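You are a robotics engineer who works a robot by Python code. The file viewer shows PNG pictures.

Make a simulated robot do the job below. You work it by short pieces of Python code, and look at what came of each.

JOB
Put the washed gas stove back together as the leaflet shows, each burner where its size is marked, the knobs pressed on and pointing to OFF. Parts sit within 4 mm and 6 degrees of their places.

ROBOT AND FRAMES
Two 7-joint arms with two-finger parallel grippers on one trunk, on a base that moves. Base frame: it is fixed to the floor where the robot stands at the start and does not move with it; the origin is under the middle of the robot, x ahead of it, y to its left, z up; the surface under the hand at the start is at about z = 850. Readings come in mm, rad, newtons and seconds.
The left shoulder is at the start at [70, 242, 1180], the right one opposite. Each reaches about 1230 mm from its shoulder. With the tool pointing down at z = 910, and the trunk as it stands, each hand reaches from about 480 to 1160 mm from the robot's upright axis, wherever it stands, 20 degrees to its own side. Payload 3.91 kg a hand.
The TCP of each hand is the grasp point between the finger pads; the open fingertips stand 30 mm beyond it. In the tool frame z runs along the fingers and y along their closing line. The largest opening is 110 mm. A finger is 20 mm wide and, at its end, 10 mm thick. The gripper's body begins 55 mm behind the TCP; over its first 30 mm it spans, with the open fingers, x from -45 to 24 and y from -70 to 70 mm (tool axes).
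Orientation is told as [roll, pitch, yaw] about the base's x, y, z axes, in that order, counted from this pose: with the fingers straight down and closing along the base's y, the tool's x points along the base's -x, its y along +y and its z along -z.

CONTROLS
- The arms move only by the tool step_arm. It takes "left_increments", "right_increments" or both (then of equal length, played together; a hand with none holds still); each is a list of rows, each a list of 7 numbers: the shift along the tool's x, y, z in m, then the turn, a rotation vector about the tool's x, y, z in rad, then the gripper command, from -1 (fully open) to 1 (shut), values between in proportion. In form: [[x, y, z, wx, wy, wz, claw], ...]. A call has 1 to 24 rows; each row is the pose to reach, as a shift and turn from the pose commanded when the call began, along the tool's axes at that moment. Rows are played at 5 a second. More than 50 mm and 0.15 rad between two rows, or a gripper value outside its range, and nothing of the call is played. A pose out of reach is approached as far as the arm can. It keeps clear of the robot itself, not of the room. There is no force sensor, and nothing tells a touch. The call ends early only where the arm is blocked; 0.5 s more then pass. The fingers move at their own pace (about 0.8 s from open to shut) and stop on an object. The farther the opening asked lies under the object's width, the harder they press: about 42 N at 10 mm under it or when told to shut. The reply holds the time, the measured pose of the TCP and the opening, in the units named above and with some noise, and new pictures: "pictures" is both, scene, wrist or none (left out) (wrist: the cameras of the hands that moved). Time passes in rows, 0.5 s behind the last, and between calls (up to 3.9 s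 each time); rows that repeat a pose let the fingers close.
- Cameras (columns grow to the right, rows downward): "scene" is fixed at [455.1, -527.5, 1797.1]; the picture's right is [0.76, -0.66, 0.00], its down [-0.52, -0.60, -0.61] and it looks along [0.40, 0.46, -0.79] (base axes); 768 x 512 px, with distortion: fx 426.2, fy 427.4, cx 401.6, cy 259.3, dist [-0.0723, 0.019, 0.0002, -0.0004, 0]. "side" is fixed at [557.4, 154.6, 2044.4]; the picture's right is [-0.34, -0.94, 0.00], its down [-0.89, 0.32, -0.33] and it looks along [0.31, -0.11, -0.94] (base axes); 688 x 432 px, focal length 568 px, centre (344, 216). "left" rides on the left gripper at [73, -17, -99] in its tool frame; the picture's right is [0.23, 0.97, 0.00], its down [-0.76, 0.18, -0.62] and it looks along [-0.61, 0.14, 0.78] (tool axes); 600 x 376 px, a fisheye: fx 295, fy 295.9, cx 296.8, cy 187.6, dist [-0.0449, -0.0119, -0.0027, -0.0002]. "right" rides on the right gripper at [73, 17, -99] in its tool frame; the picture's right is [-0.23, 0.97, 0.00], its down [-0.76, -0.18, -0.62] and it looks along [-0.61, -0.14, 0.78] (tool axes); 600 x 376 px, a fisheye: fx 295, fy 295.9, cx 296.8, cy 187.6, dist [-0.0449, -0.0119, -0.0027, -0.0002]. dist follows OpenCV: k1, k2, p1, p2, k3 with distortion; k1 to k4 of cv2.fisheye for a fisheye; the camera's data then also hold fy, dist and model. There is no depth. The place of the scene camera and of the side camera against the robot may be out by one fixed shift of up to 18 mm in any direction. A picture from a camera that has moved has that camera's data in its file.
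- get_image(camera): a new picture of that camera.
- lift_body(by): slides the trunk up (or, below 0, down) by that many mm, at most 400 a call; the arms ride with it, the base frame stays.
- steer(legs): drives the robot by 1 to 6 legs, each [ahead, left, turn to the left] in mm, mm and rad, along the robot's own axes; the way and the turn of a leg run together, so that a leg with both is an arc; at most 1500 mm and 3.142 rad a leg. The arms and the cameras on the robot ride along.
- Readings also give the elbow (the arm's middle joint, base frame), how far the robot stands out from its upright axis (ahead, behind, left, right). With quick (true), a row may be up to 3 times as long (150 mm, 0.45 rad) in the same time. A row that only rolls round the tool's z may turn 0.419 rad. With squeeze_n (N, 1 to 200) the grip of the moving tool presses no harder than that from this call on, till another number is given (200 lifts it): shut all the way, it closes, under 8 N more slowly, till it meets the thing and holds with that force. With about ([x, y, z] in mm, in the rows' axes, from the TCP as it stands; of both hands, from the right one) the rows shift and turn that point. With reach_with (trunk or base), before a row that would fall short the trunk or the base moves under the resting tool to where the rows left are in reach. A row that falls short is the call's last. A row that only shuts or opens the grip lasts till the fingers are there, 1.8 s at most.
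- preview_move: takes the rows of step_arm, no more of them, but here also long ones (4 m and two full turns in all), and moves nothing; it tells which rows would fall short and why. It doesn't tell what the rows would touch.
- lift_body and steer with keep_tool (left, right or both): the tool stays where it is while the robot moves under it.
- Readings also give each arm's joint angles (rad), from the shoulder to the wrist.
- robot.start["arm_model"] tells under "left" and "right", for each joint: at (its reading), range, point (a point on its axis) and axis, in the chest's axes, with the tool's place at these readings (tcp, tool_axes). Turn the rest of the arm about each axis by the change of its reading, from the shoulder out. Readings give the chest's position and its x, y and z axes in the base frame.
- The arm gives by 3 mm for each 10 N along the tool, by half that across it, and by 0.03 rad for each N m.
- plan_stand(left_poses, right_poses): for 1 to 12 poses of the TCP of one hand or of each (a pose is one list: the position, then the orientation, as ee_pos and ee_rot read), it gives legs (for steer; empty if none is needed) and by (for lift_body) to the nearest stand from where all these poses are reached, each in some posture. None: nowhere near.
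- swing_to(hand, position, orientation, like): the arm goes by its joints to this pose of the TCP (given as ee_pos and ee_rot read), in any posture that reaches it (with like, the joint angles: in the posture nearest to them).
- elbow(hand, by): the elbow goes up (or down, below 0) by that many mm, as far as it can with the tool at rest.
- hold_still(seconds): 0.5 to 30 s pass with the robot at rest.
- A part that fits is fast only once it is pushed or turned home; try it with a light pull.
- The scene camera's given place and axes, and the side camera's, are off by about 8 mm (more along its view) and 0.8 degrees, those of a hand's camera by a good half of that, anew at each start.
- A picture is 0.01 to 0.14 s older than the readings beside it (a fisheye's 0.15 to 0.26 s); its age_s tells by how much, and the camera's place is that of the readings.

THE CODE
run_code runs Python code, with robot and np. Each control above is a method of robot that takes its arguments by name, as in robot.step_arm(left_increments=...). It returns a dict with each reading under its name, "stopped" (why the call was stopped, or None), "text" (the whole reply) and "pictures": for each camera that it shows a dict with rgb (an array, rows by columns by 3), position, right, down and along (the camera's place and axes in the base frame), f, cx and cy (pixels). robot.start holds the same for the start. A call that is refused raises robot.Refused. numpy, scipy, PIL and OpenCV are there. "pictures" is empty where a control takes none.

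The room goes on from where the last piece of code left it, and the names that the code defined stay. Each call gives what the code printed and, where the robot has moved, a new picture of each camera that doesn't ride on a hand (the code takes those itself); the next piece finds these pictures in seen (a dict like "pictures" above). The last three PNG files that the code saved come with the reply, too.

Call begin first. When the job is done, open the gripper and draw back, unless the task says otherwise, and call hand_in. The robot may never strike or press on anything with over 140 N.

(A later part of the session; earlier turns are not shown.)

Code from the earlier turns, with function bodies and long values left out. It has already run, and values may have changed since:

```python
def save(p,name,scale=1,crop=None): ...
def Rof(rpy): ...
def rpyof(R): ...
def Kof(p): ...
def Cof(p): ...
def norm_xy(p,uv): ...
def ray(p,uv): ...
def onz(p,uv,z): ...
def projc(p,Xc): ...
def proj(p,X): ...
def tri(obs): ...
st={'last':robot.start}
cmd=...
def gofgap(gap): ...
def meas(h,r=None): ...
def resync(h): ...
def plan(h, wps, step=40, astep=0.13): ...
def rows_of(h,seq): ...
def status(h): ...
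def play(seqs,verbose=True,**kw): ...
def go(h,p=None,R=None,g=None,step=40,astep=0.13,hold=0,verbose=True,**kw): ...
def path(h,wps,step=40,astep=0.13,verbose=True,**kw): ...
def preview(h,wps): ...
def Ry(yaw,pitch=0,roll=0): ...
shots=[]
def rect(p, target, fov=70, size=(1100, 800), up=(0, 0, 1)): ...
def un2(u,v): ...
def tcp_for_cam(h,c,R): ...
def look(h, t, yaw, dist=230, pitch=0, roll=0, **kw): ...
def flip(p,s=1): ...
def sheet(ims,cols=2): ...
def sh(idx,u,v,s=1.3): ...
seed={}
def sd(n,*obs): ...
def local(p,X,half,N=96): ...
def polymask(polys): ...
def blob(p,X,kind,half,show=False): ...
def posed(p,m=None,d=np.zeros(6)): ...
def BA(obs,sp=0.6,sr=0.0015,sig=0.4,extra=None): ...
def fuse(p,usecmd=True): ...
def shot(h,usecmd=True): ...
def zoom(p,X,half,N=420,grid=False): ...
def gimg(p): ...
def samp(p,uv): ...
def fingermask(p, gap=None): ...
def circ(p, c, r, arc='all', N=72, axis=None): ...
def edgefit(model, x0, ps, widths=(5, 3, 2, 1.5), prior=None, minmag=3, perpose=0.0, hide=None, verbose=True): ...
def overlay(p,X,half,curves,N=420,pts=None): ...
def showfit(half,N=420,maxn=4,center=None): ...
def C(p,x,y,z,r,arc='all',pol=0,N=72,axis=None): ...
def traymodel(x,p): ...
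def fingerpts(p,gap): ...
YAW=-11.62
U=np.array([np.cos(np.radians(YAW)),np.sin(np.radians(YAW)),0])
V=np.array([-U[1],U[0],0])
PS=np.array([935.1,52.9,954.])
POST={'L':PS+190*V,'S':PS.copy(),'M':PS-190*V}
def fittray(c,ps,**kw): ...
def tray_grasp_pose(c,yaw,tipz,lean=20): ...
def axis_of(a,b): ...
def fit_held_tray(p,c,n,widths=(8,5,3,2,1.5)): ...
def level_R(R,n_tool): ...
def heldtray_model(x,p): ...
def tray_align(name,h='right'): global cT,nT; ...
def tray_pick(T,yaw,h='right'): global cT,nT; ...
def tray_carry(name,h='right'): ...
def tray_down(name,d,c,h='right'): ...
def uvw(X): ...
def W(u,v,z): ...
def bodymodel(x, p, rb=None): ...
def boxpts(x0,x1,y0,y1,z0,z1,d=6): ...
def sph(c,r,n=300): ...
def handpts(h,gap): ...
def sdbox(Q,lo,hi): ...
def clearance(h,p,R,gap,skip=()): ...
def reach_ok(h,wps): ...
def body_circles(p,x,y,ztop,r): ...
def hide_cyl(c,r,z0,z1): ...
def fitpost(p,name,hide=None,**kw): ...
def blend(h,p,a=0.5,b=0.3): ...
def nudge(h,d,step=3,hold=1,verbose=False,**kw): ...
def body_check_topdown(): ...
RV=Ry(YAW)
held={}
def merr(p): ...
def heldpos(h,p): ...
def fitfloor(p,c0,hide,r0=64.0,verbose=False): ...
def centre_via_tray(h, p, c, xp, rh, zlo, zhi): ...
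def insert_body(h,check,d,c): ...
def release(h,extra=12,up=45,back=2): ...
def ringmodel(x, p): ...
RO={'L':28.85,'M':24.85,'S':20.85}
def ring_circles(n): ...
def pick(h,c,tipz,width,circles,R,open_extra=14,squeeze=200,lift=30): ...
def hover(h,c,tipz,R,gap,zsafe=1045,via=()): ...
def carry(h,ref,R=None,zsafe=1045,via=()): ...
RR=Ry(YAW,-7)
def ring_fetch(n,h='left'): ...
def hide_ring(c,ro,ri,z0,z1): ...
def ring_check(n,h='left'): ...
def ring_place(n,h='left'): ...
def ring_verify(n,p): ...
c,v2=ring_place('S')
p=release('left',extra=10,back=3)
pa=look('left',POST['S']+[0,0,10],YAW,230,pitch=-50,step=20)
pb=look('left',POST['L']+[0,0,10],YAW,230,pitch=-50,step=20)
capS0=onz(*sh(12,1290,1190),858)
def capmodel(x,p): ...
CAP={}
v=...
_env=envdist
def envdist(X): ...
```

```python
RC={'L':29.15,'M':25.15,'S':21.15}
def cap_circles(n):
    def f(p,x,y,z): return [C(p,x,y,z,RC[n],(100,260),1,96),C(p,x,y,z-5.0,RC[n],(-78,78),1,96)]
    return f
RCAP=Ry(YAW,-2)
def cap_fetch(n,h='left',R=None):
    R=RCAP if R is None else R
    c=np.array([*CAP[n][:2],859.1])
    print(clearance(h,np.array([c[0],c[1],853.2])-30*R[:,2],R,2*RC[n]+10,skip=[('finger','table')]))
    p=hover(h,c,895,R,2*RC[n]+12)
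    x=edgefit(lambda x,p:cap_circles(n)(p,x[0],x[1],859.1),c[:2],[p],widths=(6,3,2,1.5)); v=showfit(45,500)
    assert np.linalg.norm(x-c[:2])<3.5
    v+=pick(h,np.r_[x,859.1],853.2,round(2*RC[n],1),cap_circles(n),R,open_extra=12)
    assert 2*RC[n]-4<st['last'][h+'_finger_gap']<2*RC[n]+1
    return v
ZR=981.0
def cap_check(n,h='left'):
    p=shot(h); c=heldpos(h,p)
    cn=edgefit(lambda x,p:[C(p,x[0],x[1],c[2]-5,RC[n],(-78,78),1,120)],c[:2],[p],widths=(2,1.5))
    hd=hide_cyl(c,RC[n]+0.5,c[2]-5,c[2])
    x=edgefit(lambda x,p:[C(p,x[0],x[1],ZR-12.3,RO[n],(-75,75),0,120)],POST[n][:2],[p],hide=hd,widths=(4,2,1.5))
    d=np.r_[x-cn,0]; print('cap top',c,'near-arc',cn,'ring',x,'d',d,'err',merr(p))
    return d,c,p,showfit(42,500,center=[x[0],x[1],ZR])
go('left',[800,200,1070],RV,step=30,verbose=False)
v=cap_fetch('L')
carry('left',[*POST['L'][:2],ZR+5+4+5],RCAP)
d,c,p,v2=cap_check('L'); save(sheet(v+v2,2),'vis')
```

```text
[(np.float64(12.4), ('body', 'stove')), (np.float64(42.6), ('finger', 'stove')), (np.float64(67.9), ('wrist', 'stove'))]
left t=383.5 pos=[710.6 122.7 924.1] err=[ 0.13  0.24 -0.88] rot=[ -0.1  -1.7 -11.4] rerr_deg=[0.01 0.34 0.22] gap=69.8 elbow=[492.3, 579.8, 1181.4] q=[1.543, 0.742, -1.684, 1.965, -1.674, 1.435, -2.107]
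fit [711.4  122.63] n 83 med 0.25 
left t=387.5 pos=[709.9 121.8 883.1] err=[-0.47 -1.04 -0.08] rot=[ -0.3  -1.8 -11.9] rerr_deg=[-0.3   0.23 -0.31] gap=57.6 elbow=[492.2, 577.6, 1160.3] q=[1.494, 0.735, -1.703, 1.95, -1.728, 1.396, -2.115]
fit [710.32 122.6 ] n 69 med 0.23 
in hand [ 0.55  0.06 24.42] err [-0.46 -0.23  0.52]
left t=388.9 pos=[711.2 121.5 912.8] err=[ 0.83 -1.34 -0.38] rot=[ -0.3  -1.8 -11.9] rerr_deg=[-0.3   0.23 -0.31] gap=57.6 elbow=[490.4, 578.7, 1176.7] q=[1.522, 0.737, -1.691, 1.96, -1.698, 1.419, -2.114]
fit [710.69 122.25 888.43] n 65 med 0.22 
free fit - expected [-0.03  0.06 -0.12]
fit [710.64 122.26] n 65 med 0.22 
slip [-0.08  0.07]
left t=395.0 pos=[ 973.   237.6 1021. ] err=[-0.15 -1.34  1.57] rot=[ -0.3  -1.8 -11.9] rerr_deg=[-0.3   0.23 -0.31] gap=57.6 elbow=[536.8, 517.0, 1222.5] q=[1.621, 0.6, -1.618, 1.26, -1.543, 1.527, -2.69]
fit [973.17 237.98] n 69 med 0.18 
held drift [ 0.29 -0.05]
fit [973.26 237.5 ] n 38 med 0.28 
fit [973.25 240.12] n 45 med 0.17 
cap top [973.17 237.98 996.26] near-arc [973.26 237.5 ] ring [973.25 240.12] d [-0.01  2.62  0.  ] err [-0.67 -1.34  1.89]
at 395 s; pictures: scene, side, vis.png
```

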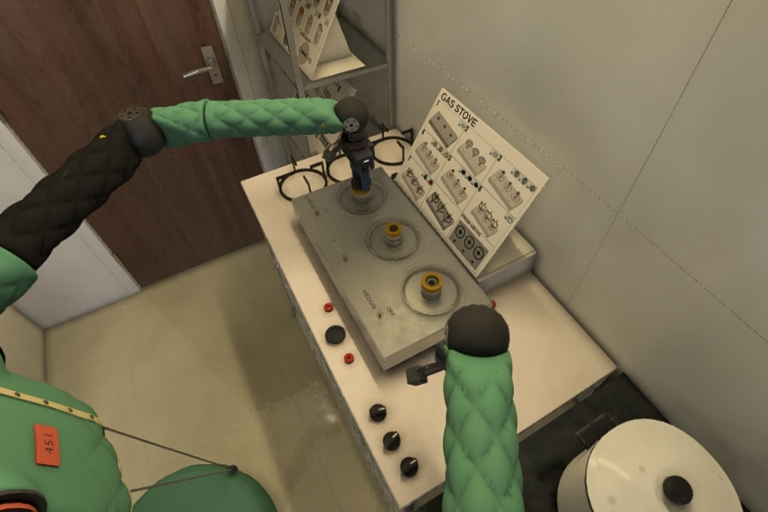

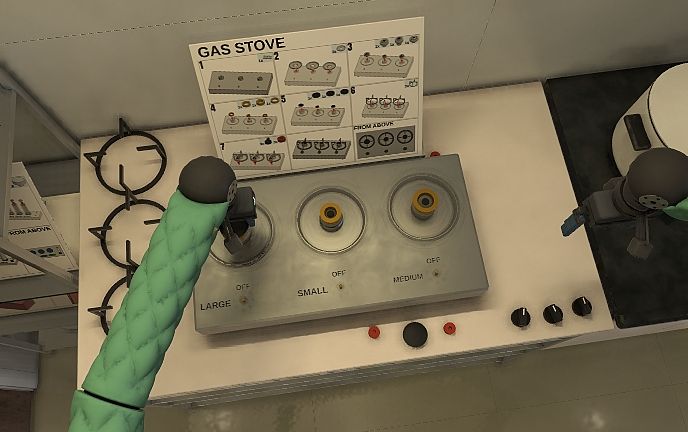

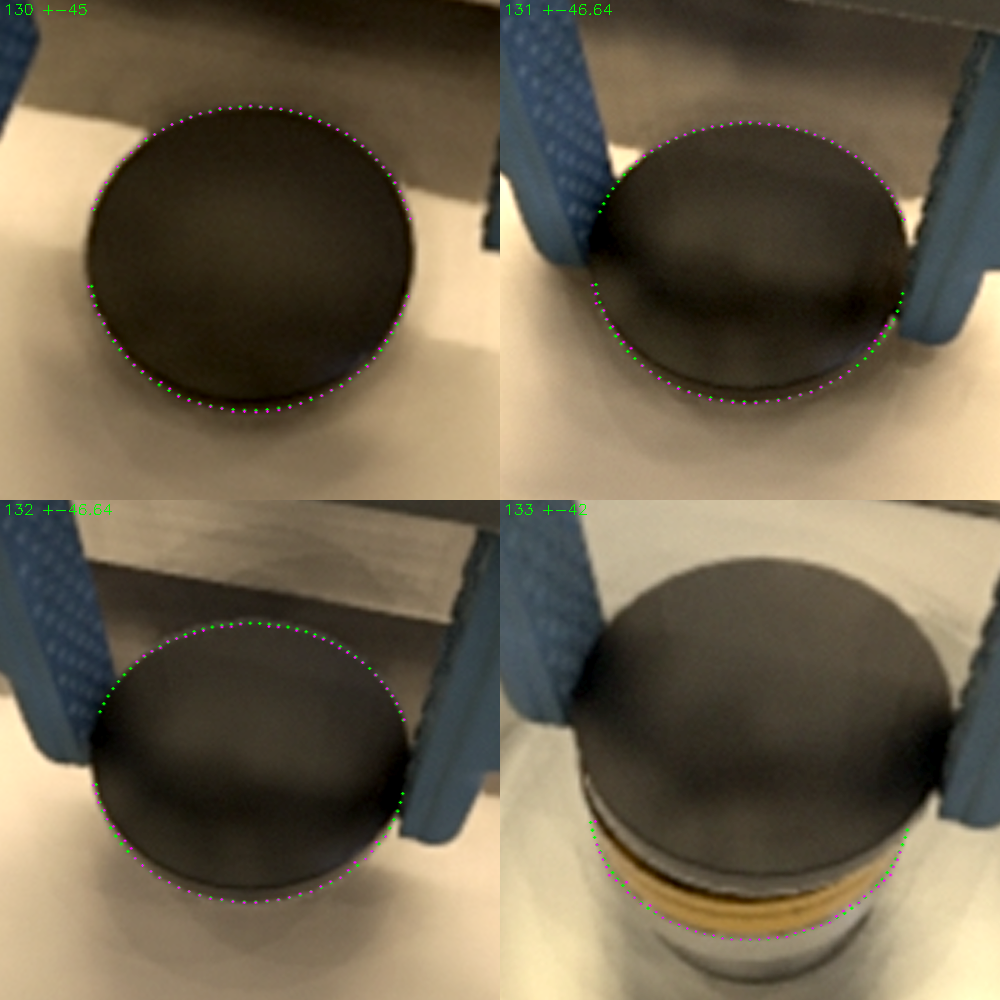

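```python
def cap_check(n,h='left'):
    p=shot(h); t,R=p['tcp']; c=t+R@held[h]['c']; c2=heldpos(h,p); assert np.linalg.norm(c2-c)<1.5
    hd=hide_cyl(c,RC[n]+1,c[2]-5,c[2])
    x=edgefit(lambda x,p:[C(p,x[0],x[1],ZR-12.3,RO[n],(-75,75),0,120)],POST[n][:2],[p],hide=hd,widths=(4,2,1.5))
    d=np.r_[x-c[:2],0]; print('cap top',c,'ring',x,'d',d,'err',merr(p))
    return d,c,p,showfit(42,500,center=[x[0],x[1],ZR])
def cap_place(n,h='left'):
    for i in range(4):
        d,c,p,v=cap_check(n,h)
        if np.linalg.norm(d)<0.55: break
        nudge(h,d*0.75,hold=3)
    e0=merr(p)
    nudge(h,d*0.5+[0,0,ZR+5-1.2-c[2]],step=1.5,hold=1)
    p=shot(h,usecmd=False); c=heldpos(h,p); print('cap top',c,'err change',merr(p)-e0); v.append(zoom(p,c-[0,0,10],42,500))
    return c,v
c,v=cap_place('L'); save(sheet(v,2),'vis')
```

```text
fit [973.15 238.  ] n 67 med 0.18 
held drift [ 0.28 -0.03]
fit [973.26 240.22] n 43 med 0.14 
cap top [972.87 238.03 996.26] ring [973.26 240.22] d [0.38 2.19 0.  ] err [-0.67 -1.34  1.89]
fit [973.93 240.07] n 62 med 0.14 
held drift [0.34 0.05]
fit [973.23 240.44] n 46 med 0.19 
cap top [973.58 240.01 996.33] ring [973.23 240.44] d [-0.35  0.42  0.  ] err [-0.04 -0.84  2.  ]
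fit [973.83 240.47] n 62 med 0.13 
held drift [0.35 0.08]
fit [973.63 240.46] n 45 med 0.14 
cap top [973.48 240.39 996.39] ring [973.63 240.46] d [0.15 0.06 0.  ] err [ 0.21 -0.76  2.09]
fit [972.68 239.8 ] n 70 med 0.24 
held drift [0.16 0.05]
cap top [972.68 239.8  987.49] err change [-1.12 -0.36  1.99]
at 399 s; pictures: scene, side, vis.png
```

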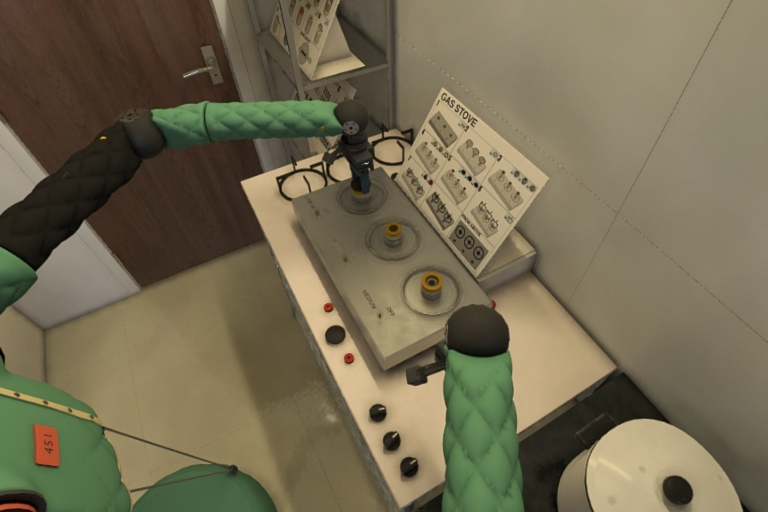

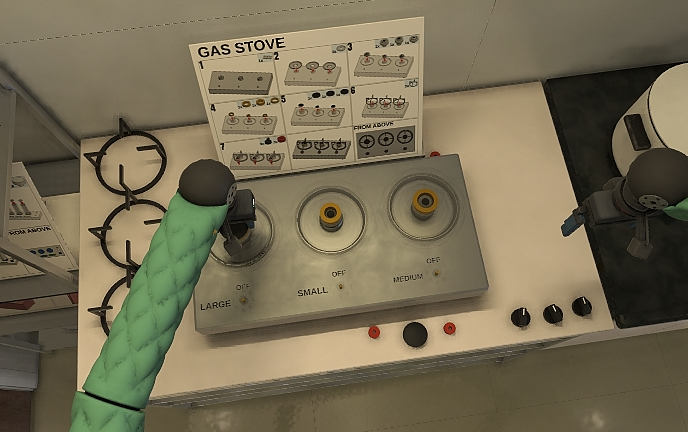

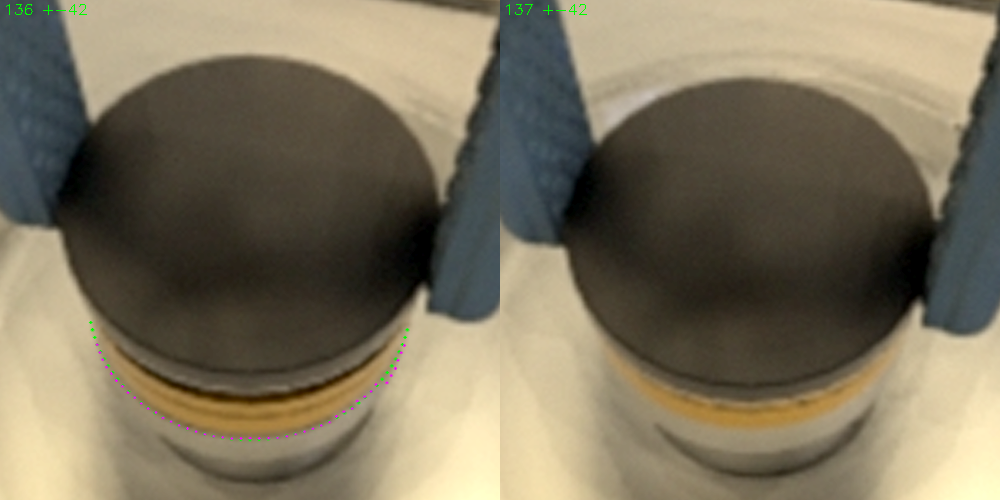

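```python
p=release('left',extra=12,back=1.5)
v=cap_fetch('M')[2:]
carry('left',[*POST['M'][:2],ZR+14],RCAP)
c,v2=cap_place('M'); v+=v2
assert c[2]<989
p=release('left',extra=12,back=1.5)
go('left',[830,-80,1075],RV,g=-1,verbose=False)
pa=look('left',POST['M']+[0,0,15],YAW,230,pitch=-50,step=20)
pb=look('left',POST['L']+[0,0,15],YAW,230,pitch=-50,step=30)
v+=[zoom(pb,POST['L']+[0,0,12],42,500),zoom(pa,POST['M']+[0,0,12],42,500)]
save(sheet(v,3),'vis')
```

```text
[(np.float64(20.2), ('body', 'stove')), (np.float64(51.0), ('finger', 'stove')), (np.float64(72.1), ('wrist', 'stove'))]
left t=407.5 pos=[669.4 -32.6 925.2] err=[-0.48  0.66  0.22] rot=[  0.1  -2.1 -11.9] rerr_deg=[ 0.1  -0.08 -0.29] gap=62.8 elbow=[560.2, 461.4, 1179.8] q=[1.531, 0.483, -1.686, 1.948, -1.696, 1.447, -1.873]
fit [671.52 -34.13] n 83 med 0.25 
left t=411.6 pos=[672.  -34.8 881.8] err=[ 1.51 -0.88 -1.38] rot=[  0.1  -1.9 -11.3] rerr_deg=[0.07 0.04 0.28] gap=49.7 elbow=[566.7, 454.9, 1160.9] q=[1.491, 0.471, -1.723, 1.922, -1.749, 1.407, -1.869]
fit [671.78 -34.  ] n 68 med 0.33 
in hand [ 0.46  0.07 23.51] err [ 1.37 -0.16 -0.85]
left t=412.9 pos=[672.2 -35.1 913.2] err=[ 1.71 -1.18  0.02] rot=[  0.1  -2.1 -11.4] rerr_deg=[ 0.1  -0.08  0.22] gap=49.7 elbow=[566.2, 458.8, 1175.4] q=[1.518, 0.478, -1.698, 1.936, -1.714, 1.433, -1.868]
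fit [670.66 -34.6  890.74] n 68 med 0.13 
free fit - expected [-0.89  0.04  0.99]
fit [671.19 -34.65] n 69 med 0.25 
slip [-0.36 -0.01]
left t=418.3 pos=[ 897.  -133.8 1017.6] err=[ 0.18 -0.61 -0.91] rot=[  0.1  -2.1 -11.4] rerr_deg=[ 0.1  -0.08  0.22] gap=49.7 elbow=[609.1, 295.2, 1219.4] q=[1.621, 0.164, -1.609, 1.244, -1.55, 1.527, -2.26]
fit [ 897.51 -133.25] n 65 med 0.24 
held drift [ 0.35 -0.01]
fit [ 897.38 -132.94] n 41 med 0.43 
cap top [ 897.16 -133.25  994.5 ] ring [ 897.38 -132.94] d [0.22 0.31 0.  ] err [ 0.44 -0.08 -0.75]
fit [ 897.81 -133.5 ] n 63 med 0.21 
held drift [ 0.26 -0.03]
cap top [ 897.81 -133.5   988.21] err change [ 0.06 -0.46  3.66]
145 left [ 806.8 -110.7 1035.2] err [ 1.91  0.35 -0.22] elbow [579.8, 412.4, 1229.8] q [1.648, 0.389, -1.717, 1.902, -2.435, 1.279, -1.637]
146 left [ 882.3  261.6 1034.4] err [ 0.88  0.43 -1.02] elbow [406.5, 666.5, 1230.2] q [1.689, 0.969, -1.787, 1.911, -2.299, 0.855, -2.077]
at 431 s; pictures: scene, side, vis.png
```

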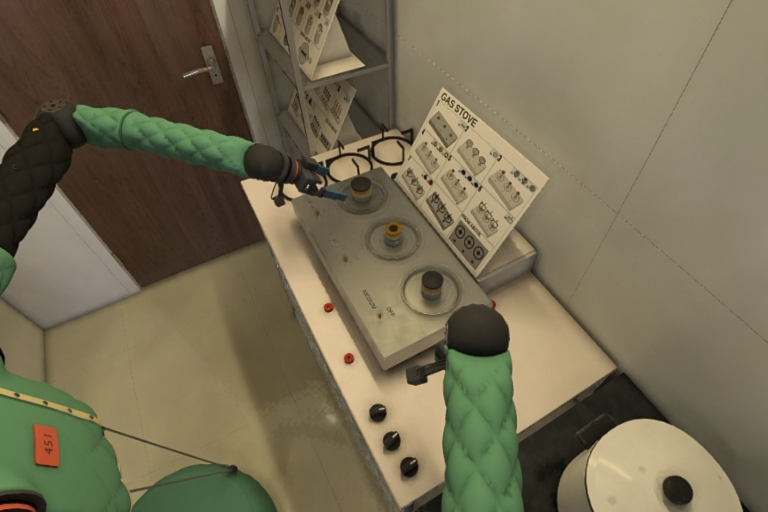

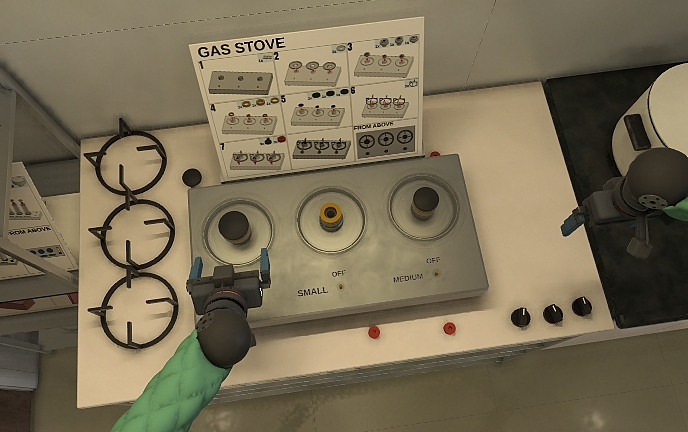

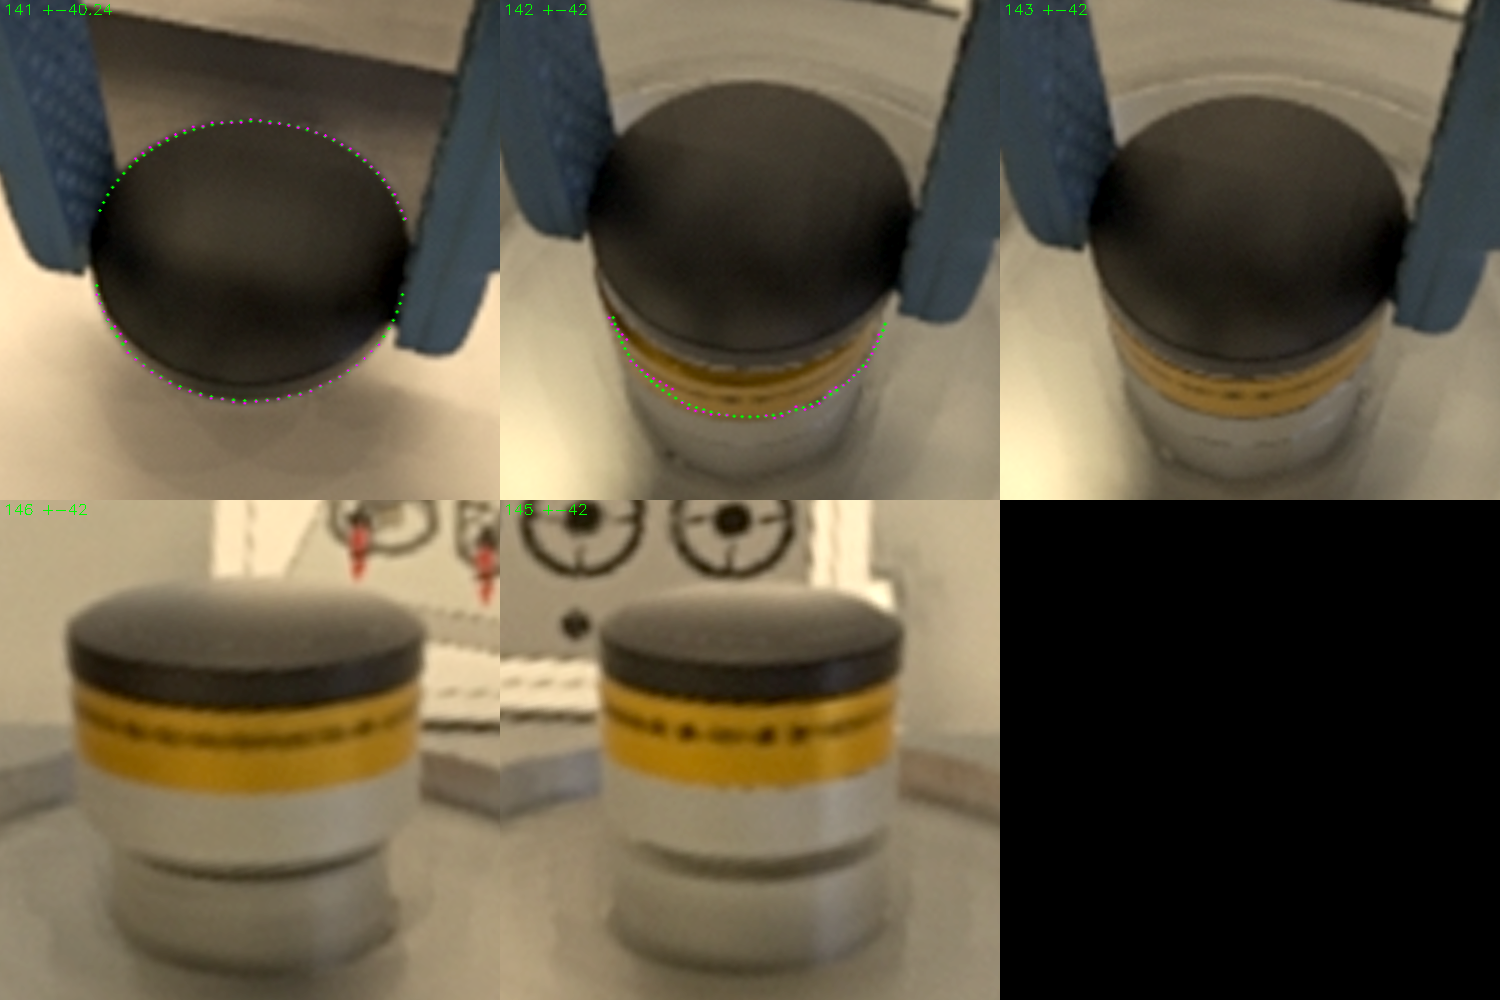

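```python
go('left',[800,330,1090],RV,step=30,hold=2)
go('right',[640,-380,1090],RV,step=30,hold=2)
before={h:(cmd[h]['p'].copy(),meas(h)[0]) for h in cmd}
r=robot.steer(legs=[[120,0,0]]); st['last']=r; print(r['text'])
st['last']=robot.hold_still(seconds=1.5)
for h in('left','right'):
    resync(h); p=shot(h,usecmd=False); blend(h,p,1,1); status(h)
```

```text
left t=432.9 pos=[ 801.4  330.3 1089.2] err=[ 1.4  0.3 -0.8] rot=[  0.   -0.1 -11.6] rerr_deg=[-0.02 -0.11  0.05] gap=109.9 elbow=[410.2, 654.4, 1300.9] q=[1.906, 0.929, -1.852, 1.733, -1.382, 1.52, -2.571]
right t=434.8 pos=[ 641.3 -379.7 1088.9] err=[ 1.3  0.3 -1.1] rot=[ -0.1   0.1 -11.6] rerr_deg=[-0.09  0.14  0.05] gap=109.9 elbow=[281.6, -738.2, 1264.3] q=[1.909, 1.218, -1.784, 2.101, -1.424, 1.6, -2.068]
t: 436.4
left_ee_pos: [921.1, 330.7, 1087.2]
left_ee_rot: [0.0, -0.002, -0.202]
left_finger_gap: 109.9
left_joint angles: [1.902, 0.93, -1.852, 1.738, -1.386, 1.517, -2.567]
left_elbow: [523.5, 654.0, 1303.1]
right_ee_pos: [760.5, -380.3, 1088.6]
right_ee_rot: [-0.002, 0.002, -0.202]
right_finger_gap: 109.9
right_joint angles: [1.911, 1.222, -1.782, 2.107, -1.424, 1.602, -2.066]
right_elbow: [399.4, -738.9, 1261.6]
trunk travel left (down, up): [-643.0, 297.0]
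robot x, y, heading: [118.7, 0.3, 0.005]
stands out: [859.0, 270.0, 746.0, 827.0]
chest position: [131.6, -1.2, 1196.8]
chest axes: [[0.9999, 0.0, -0.0112], [0.0, 1.0, 0.0006], [0.0112, -0.0006, 0.9999]]
left t=437.9 pos=[ 919.3  329.8 1088.5] err=[-0.64 -0.18 -1.02] rot=[  0.   -0.2 -11.6] rerr_deg=[0.1  0.02 0.05] gap=109.9 elbow=[526.5, 655.9, 1302.0] q=[1.901, 0.927, -1.854, 1.733, -1.386, 1.515, -2.571]
right t=437.9 pos=[ 759.6 -380.4 1089. ] err=[ 1.27 -0.52 -0.26] rot=[ -0.1   0.1 -11.6] rerr_deg=[ 0.01  0.01 -0.05] gap=109.9 elbow=[399.4, -737.1, 1262.9] q=[1.909, 1.218, -1.784, 2.101, -1.424, 1.6, -2.068]
at 438 s; pictures: scene, side
```

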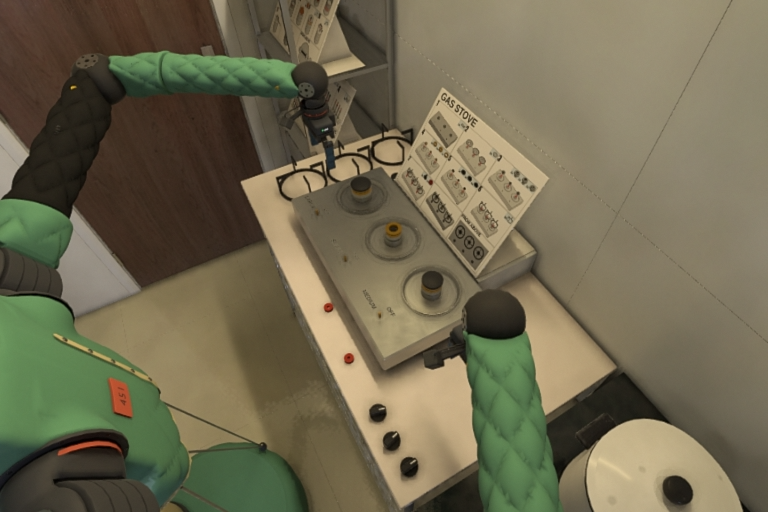

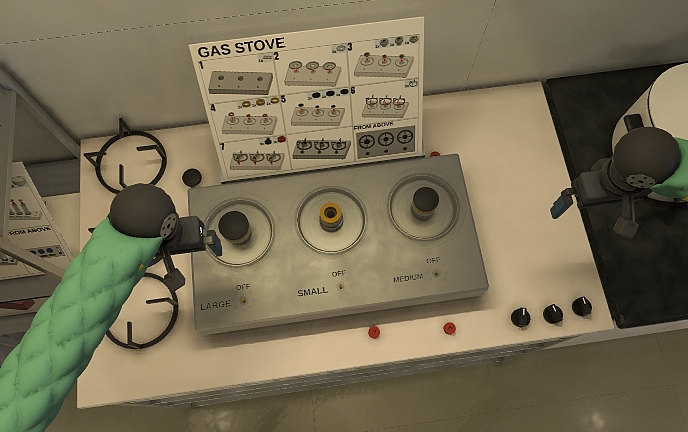

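```python
def view(h,p,R,hold=6,step=25):
    assert reach_ok(h,[dict(p=p,R=R)])
    go(h,p,R,step=step,hold=hold,verbose=False); q=shot(h); blend(h,q,0.6,0.4); print(q['id'],merr(q),st['last'][h+'_elbow'],st['last'][h+'_joint angles']); return q
ps=[view('left',W(60,330,1050),Ry(YAW+5)),view('left',W(140,340,1020),Ry(YAW+8)),view('left',W(150,420,1030),Ry(YAW+20)),view('left',W(10,440,1030),Ry(YAW+10)),view('left',W(-140,440,1030),Ry(YAW+5)),view('left',W(-60,400,1030),Ry(YAW+80))]
save(sheet([flip(p,1.3) for p in ps]),'sheet')
```

```text
149 [-0.56  0.04  0.35] [600.6, 585.9, 1282.4] [1.81, 0.747, -1.869, 1.309, -1.37, 1.484, -2.728]
150 [-1.1  -0.24 -0.93] [656.0, 514.4, 1255.2] [1.724, 0.588, -1.847, 1.0, -1.361, 1.477, -2.824]
151 [ 0.28 -0.07 -0.19] [659.6, 502.2, 1250.8] [1.709, 0.569, -1.836, 0.799, -1.354, 1.508, -2.786]
152 [ 0.06  0.44 -1.77] [547.5, 640.0, 1262.1] [1.798, 0.89, -1.878, 1.314, -1.4, 1.473, -2.775]
153 [-0.15 -0.18  0.94] [422.3, 723.8, 1255.7] [1.876, 1.168, -1.904, 1.709, -1.463, 1.494, -2.731]
154 [ 0.29 -0.94 -0.17] [499.2, 677.0, 1276.2] [1.876, 0.995, -1.943, 1.569, -1.412, 1.454, -1.419]
at 454 s; pictures: scene, side, sheet.png
```

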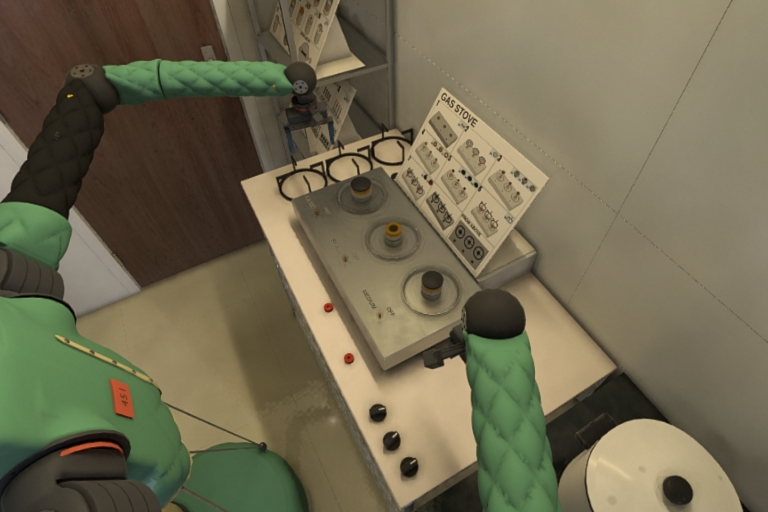

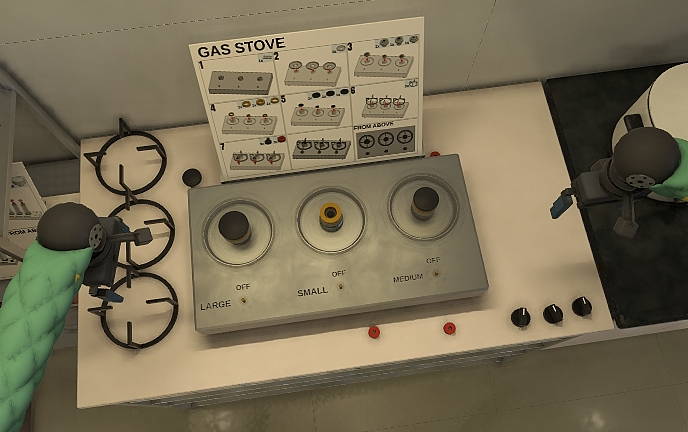

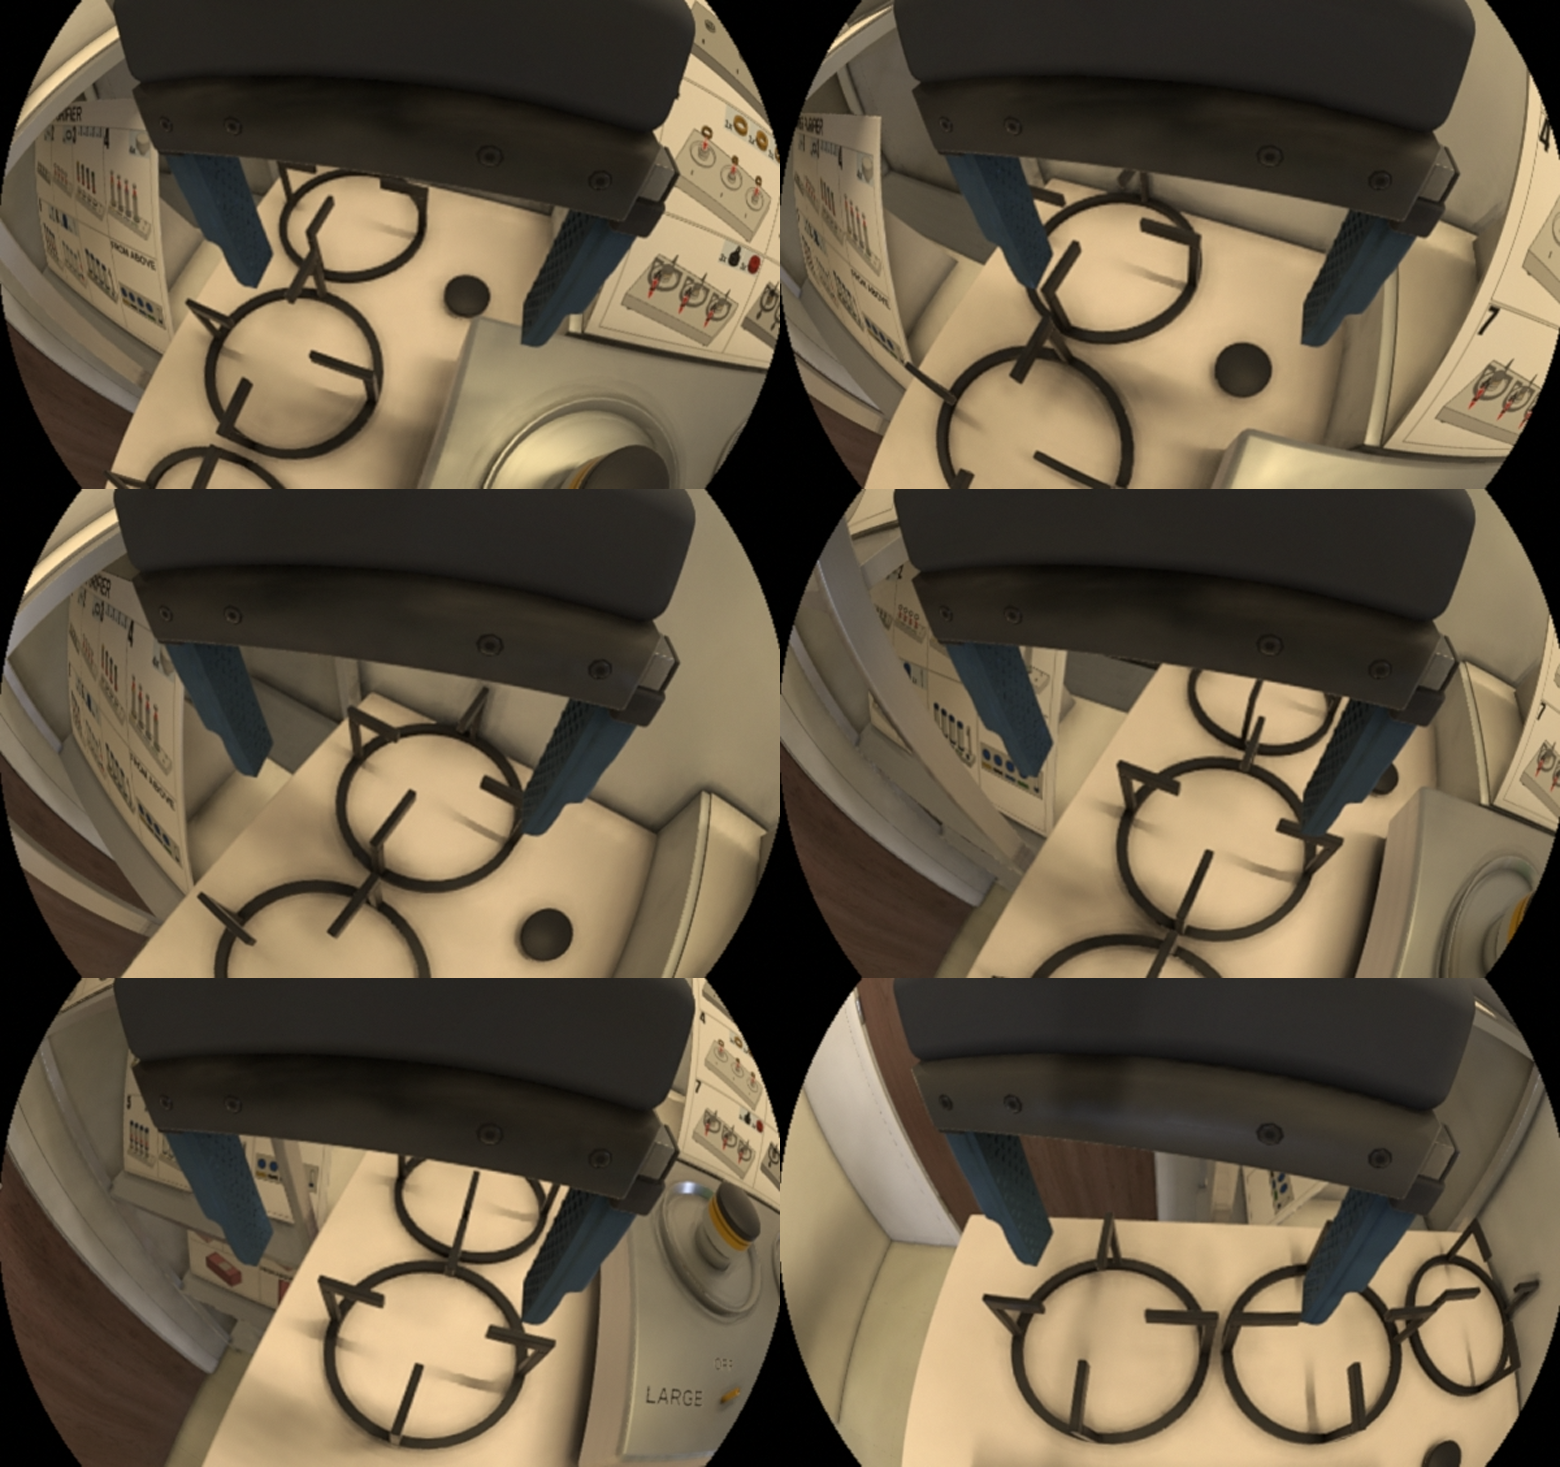

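```python
for n,ob in {'capS':[(149,467,296),(150,1243,369),(151,546,934)],'box top back':[(150,1402,220),(151,707,793),(152,1467,663)],'leaf BL':[(149,585,337),(150,1385,452),(152,1490,808)],'stove BL':[(149,476,319),(150,1245,433),(152,1424,788)],'table BL':[(151,372,693),(150,1050,170)]}.items():
    X,r=tri([sh(*o) for o in ob]); seed[n]=X; print(n,X,uvw(X),np.abs(r).max())
# shelf post: intersect bearings
A=[];b=[]
for i,u,v_ in((153,290,1200),(152,930,740),(12,880,1150),(154,1168,1180)):
    p,uv=sh(i,u,v_); d=ray(p,uv)[0][:2]; d/=np.linalg.norm(d); nrm=np.array([-d[1],d[0]]); A.append(nrm); b.append(nrm@p['position'][:2])
xy=np.linalg.lstsq(np.array(A),np.array(b),rcond=None)[0]; print('shelf post',xy,uvw([*xy,0]),np.array(A)@xy-b)
CAP['S']=edgefit(capmodel,[*seed['capS'][:2],859,21.2,854],[shots[i] for i in(149,150,151)],perpose=0.5,widths=(5,3,1.5,1)); print(uvw(CAP['S'][:3]))
G={}
for n,ob in {'g1 near tip':[(153,418,1365),(154,1043,1309)],'g1 right tip':[(153,488,1331),(154,1083,1362)],'g1 left tip':[(153,383,1302),(154,1104,1268)],'g1 near knee':[(153,397,1438),(154,985,1299)],'g1 right knee':[(153,553,1343),(154,1079,1434)],'g1 left knee':[(153,320,1281),(154,1108,1215)],
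 'g2 near tip':[(152,1209,851),(149,246,381),(154,1300,1318)],'g2 right tip':[(152,1279,824),(149,311,354),(150,1036,456)],'g2 left knee':[(152,1120,763),(149,188,300),(151,200,895)],
 'g3 near tip':[(151,412,792),(150,1076,243),(149,330,198)],'g3 right tip':[(151,484,780),(150,1142,222)],'g3 left knee':[(151,349,708),(154,1477,1221)]}.items():
    X,r=tri([sh(*o) for o in ob]); G[n]=X; print(n,uvw(X),np.abs(r).max())
save(sheet([zoom(shots[153],W(-95,440,880),110,700),zoom(shots[38],W(-95,440,880),110,700)],2),'vis')
```

```text
capS [1164.65  307.42  854.72] [173.58 295.54 854.72] 0.7
box top back [1284.06  187.98  922.57] [314.6  202.6  922.57] 6.6
leaf BL [1091.42  231.44  929.01] [117.15 206.36 929.01] 1.3
stove BL [1099.    312.72  934.4 ] [108.21 287.51 934.4 ] 0.9
table BL [1311.89  507.14  890.63] [277.58 520.82 890.63] 1.9
shelf post [993.81 590.5 ] [-50.78 538.4    0.  ] [-12.24  24.28   3.28 -18.39]
fit [1163.22  308.11  860.82   21.01  855.24] n 273 med 0.12 dp [[-0.3, 0.4, -0.2], [0.2, 0.1, -0.0], [0.1, -0.4, 0.2]]
[172.04 295.93 860.82]
g1 near tip [-144.88  419.85  911.64] 0.4
g1 right tip [-111.37  384.92  914.23] 0.5
g1 left tip [-109.02  455.28  909.25] 0.7
g1 near knee [-191.11  419.07  913.6 ] 1.5
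g1 right knee [-108.36  339.82  912.82] 0.4
g1 left knee [-111.63  498.11  915.5 ] 0.2
g2 near tip [ 22.08 419.72 916.1 ] 0.2
g2 right tip [ 56.01 384.79 917.19] 1.6
g2 left knee [ 57.19 497.25 919.18] 1.1
g3 near tip [195.07 432.07 917.22] 0.3
g3 right tip [228.39 395.88 918.08] 0.2
g3 left knee [227.98 506.36 921.76] 1.3
at 454 s; pictures: vis.png
```

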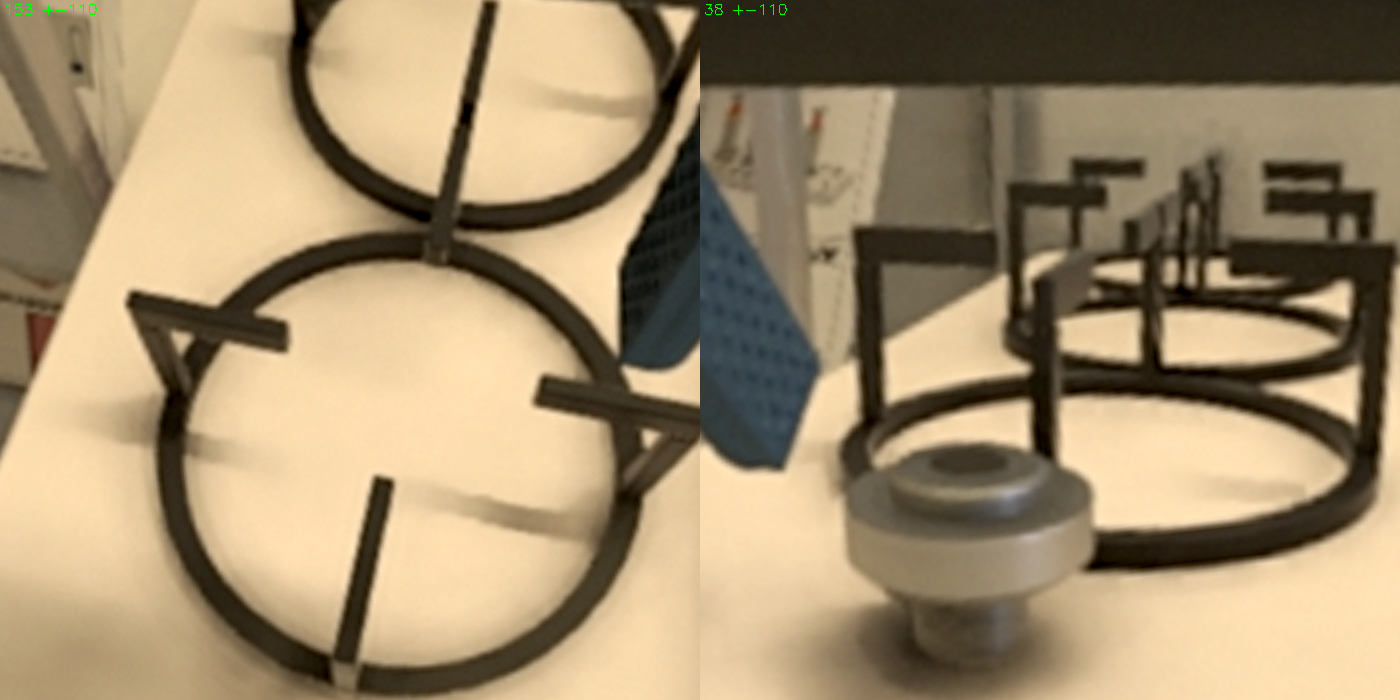

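```python
RS=Ry(YAW+2); c=np.array([*CAP['S'][:2],860.3])
pg=np.array([c[0],c[1],854.3])-30*RS[:,2]
print(clearance('left',pg,RS,54,skip=[('finger','table')]))
go('left',W(0,330,1050),Ry(YAW+10),g=gofgap(54),verbose=False)
assert reach_ok('left',[dict(p=pg+[0,0,140],R=RS),dict(p=pg,R=RS)])
p=hover('left',c,892,RS,54,zsafe=1030)
x3=edgefit(lambda x,p:cap_circles('S')(p,*x),c,[p],widths=(6,3,2,1.5)); v=showfit(45,500)
x=edgefit(lambda x,p:cap_circles('S')(p,*x),c,[p,shots[150],shots[151],shots[149]],widths=(6,3,2,1.5),perpose=0.6)
save(sheet(v,1),'vis'); save(flip(p,2),'L')
```

```text
[(np.float64(7.9), ('body', 'box')), (np.float64(11.1), ('body', 'leaf')), (np.float64(24.0), ('wrist', 'leaf'))]
left t=461.3 pos=[1164.   306.9  921.9] err=[ 0.78 -1.21 -0.1 ] rot=[ 0.3  0.  -9.3] rerr_deg=[ 0.34 -0.06  0.28] gap=54.1 elbow=[682.9, 464.8, 1204.6] q=[1.609, 0.487, -1.843, 0.901, -1.391, 1.384, -2.909]
fit [1163.35  307.76  860.5 ] n 82 med 0.23 
fit [1163.46  307.94  860.1 ] n 332 med 0.13 dp [[-0.1, 0.2, -0.1], [0.2, -0.0, 0.0], [0.2, -0.4, 0.3], [-0.4, 0.3, -0.3]]
at 461 s; pictures: scene, side, vis.png, L.png
```

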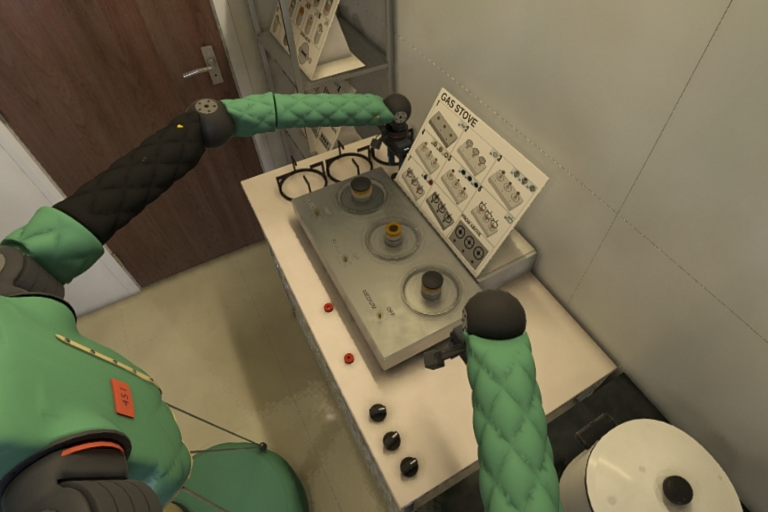

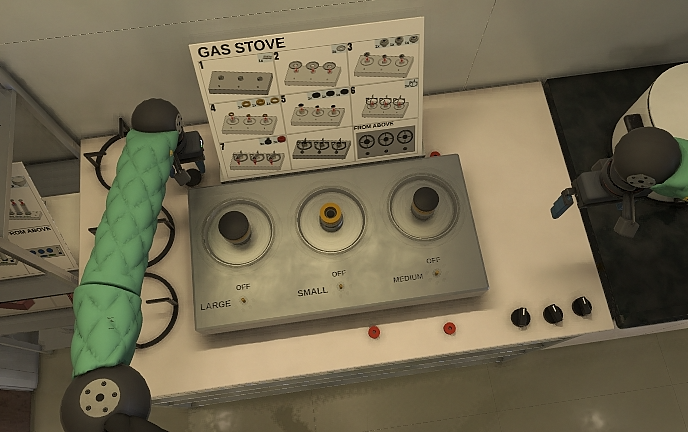

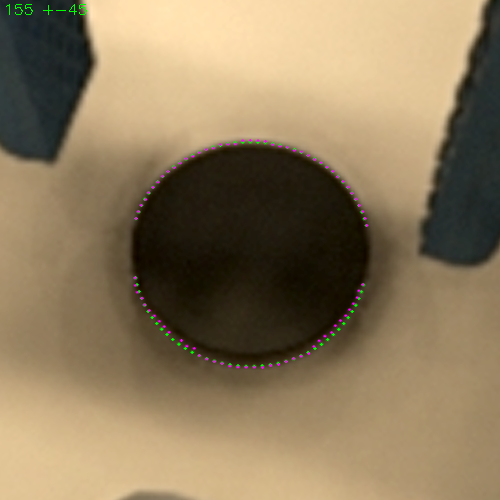

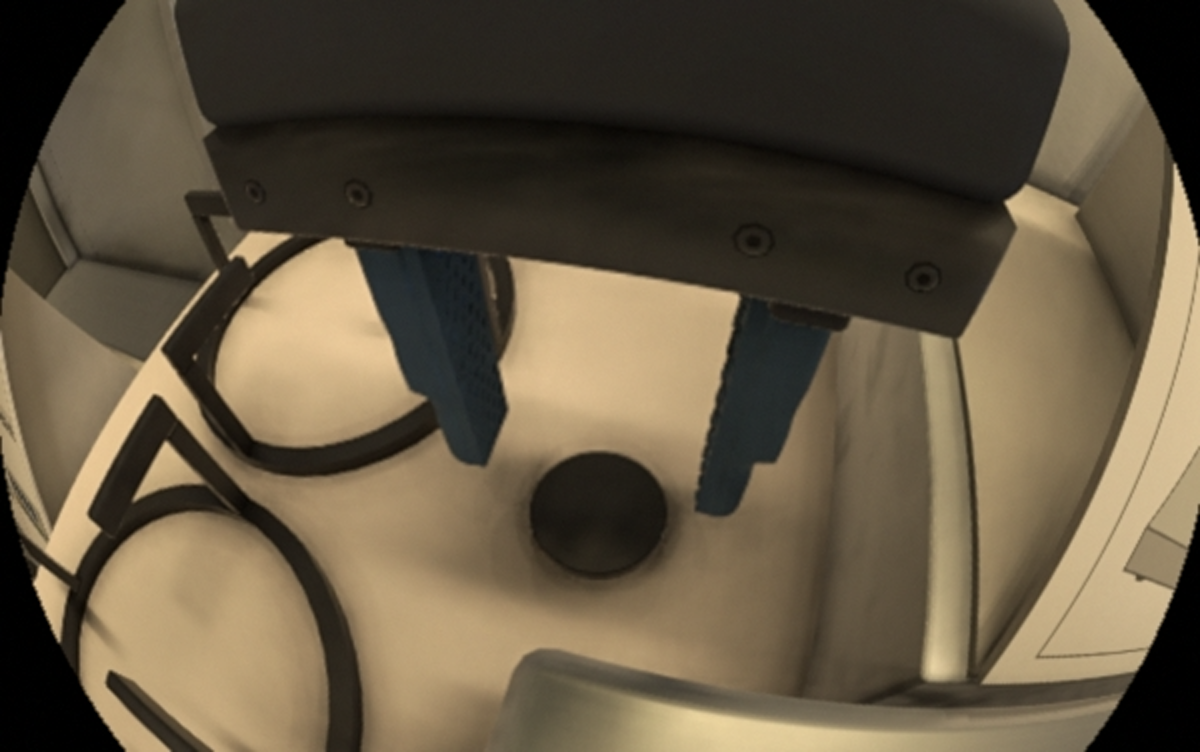

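```python
v=pick('left',np.array([x[0],x[1],860.1]),854.1,42.3,cap_circles('S'),RS,open_extra=12)
assert 38<st['last']['left_finger_gap']<43
carry('left',[*POST['S'][:2],ZR+14],RV,zsafe=1050,via=[W(-10,290,0)])
c,v2=cap_place('S'); v+=v2
save(sheet(v,2),'vis')
```

```text
left t=465.8 pos=[1163.8  308.8  883.1] err=[ 0.34  0.86 -1.  ] rot=[-0.2  0.2 -9.9] rerr_deg=[-0.14  0.2  -0.23] gap=41.1 elbow=[684.8, 459.7, 1180.3] q=[1.564, 0.476, -1.838, 0.874, -1.398, 1.351, -2.934]
fit [1163.98  308.52] n 61 med 0.22 
in hand [ 0.16  0.1  23.68] err [ 1.06  0.77 -0.48]
left t=467.1 pos=[1163.1  309.5  912.4] err=[-0.36  1.56 -1.7 ] rot=[-0.2  0.2 -9.9] rerr_deg=[-0.14  0.2  -0.23] gap=41.1 elbow=[685.1, 463.9, 1196.9] q=[1.593, 0.485, -1.829, 0.89, -1.396, 1.382, -2.927]
fit [1162.66  309.11  890.95] n 65 med 0.12 
free fit - expected [-0.66  0.07  0.96]
fit [1163.28  309.03] n 65 med 0.28 
slip [-0.04 -0.01]
left t=474.4 pos=[ 935.7   52.9 1017.9] err=[ 0.42  0.12 -0.78] rot=[ -0.1  -0.3 -11.7] rerr_deg=[-0.11 -0.27 -0.07] gap=41.1 elbow=[665.7, 481.2, 1287.3] q=[1.782, 0.52, -1.822, 1.656, -1.407, 1.403, -2.244]
fit [935.19  52.77] n 59 med 0.14 
held drift [0.   0.05]
fit [935.12  53.44] n 44 med 0.12 
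cap top [935.18  52.72 995.  ] ring [935.12  53.44] d [-0.06  0.72  0.  ] err [ 0.04 -0.21 -0.  ]
fit [935.37  54.67] n 59 med 0.13 
held drift [0.   0.13]
fit [935.63  54.52] n 40 med 0.12 
cap top [935.36  54.55 994.52] ring [935.63  54.52] d [ 0.27 -0.02  0.  ] err [ 0.38  1.72 -0.72]
fit [935.06  53.61] n 64 med 0.13 
held drift [-0.2  -0.04]
cap top [935.06  53.61 987.02] err change [-0.39 -1.4   2.46]
at 477 s; pictures: scene, side, vis.png
```

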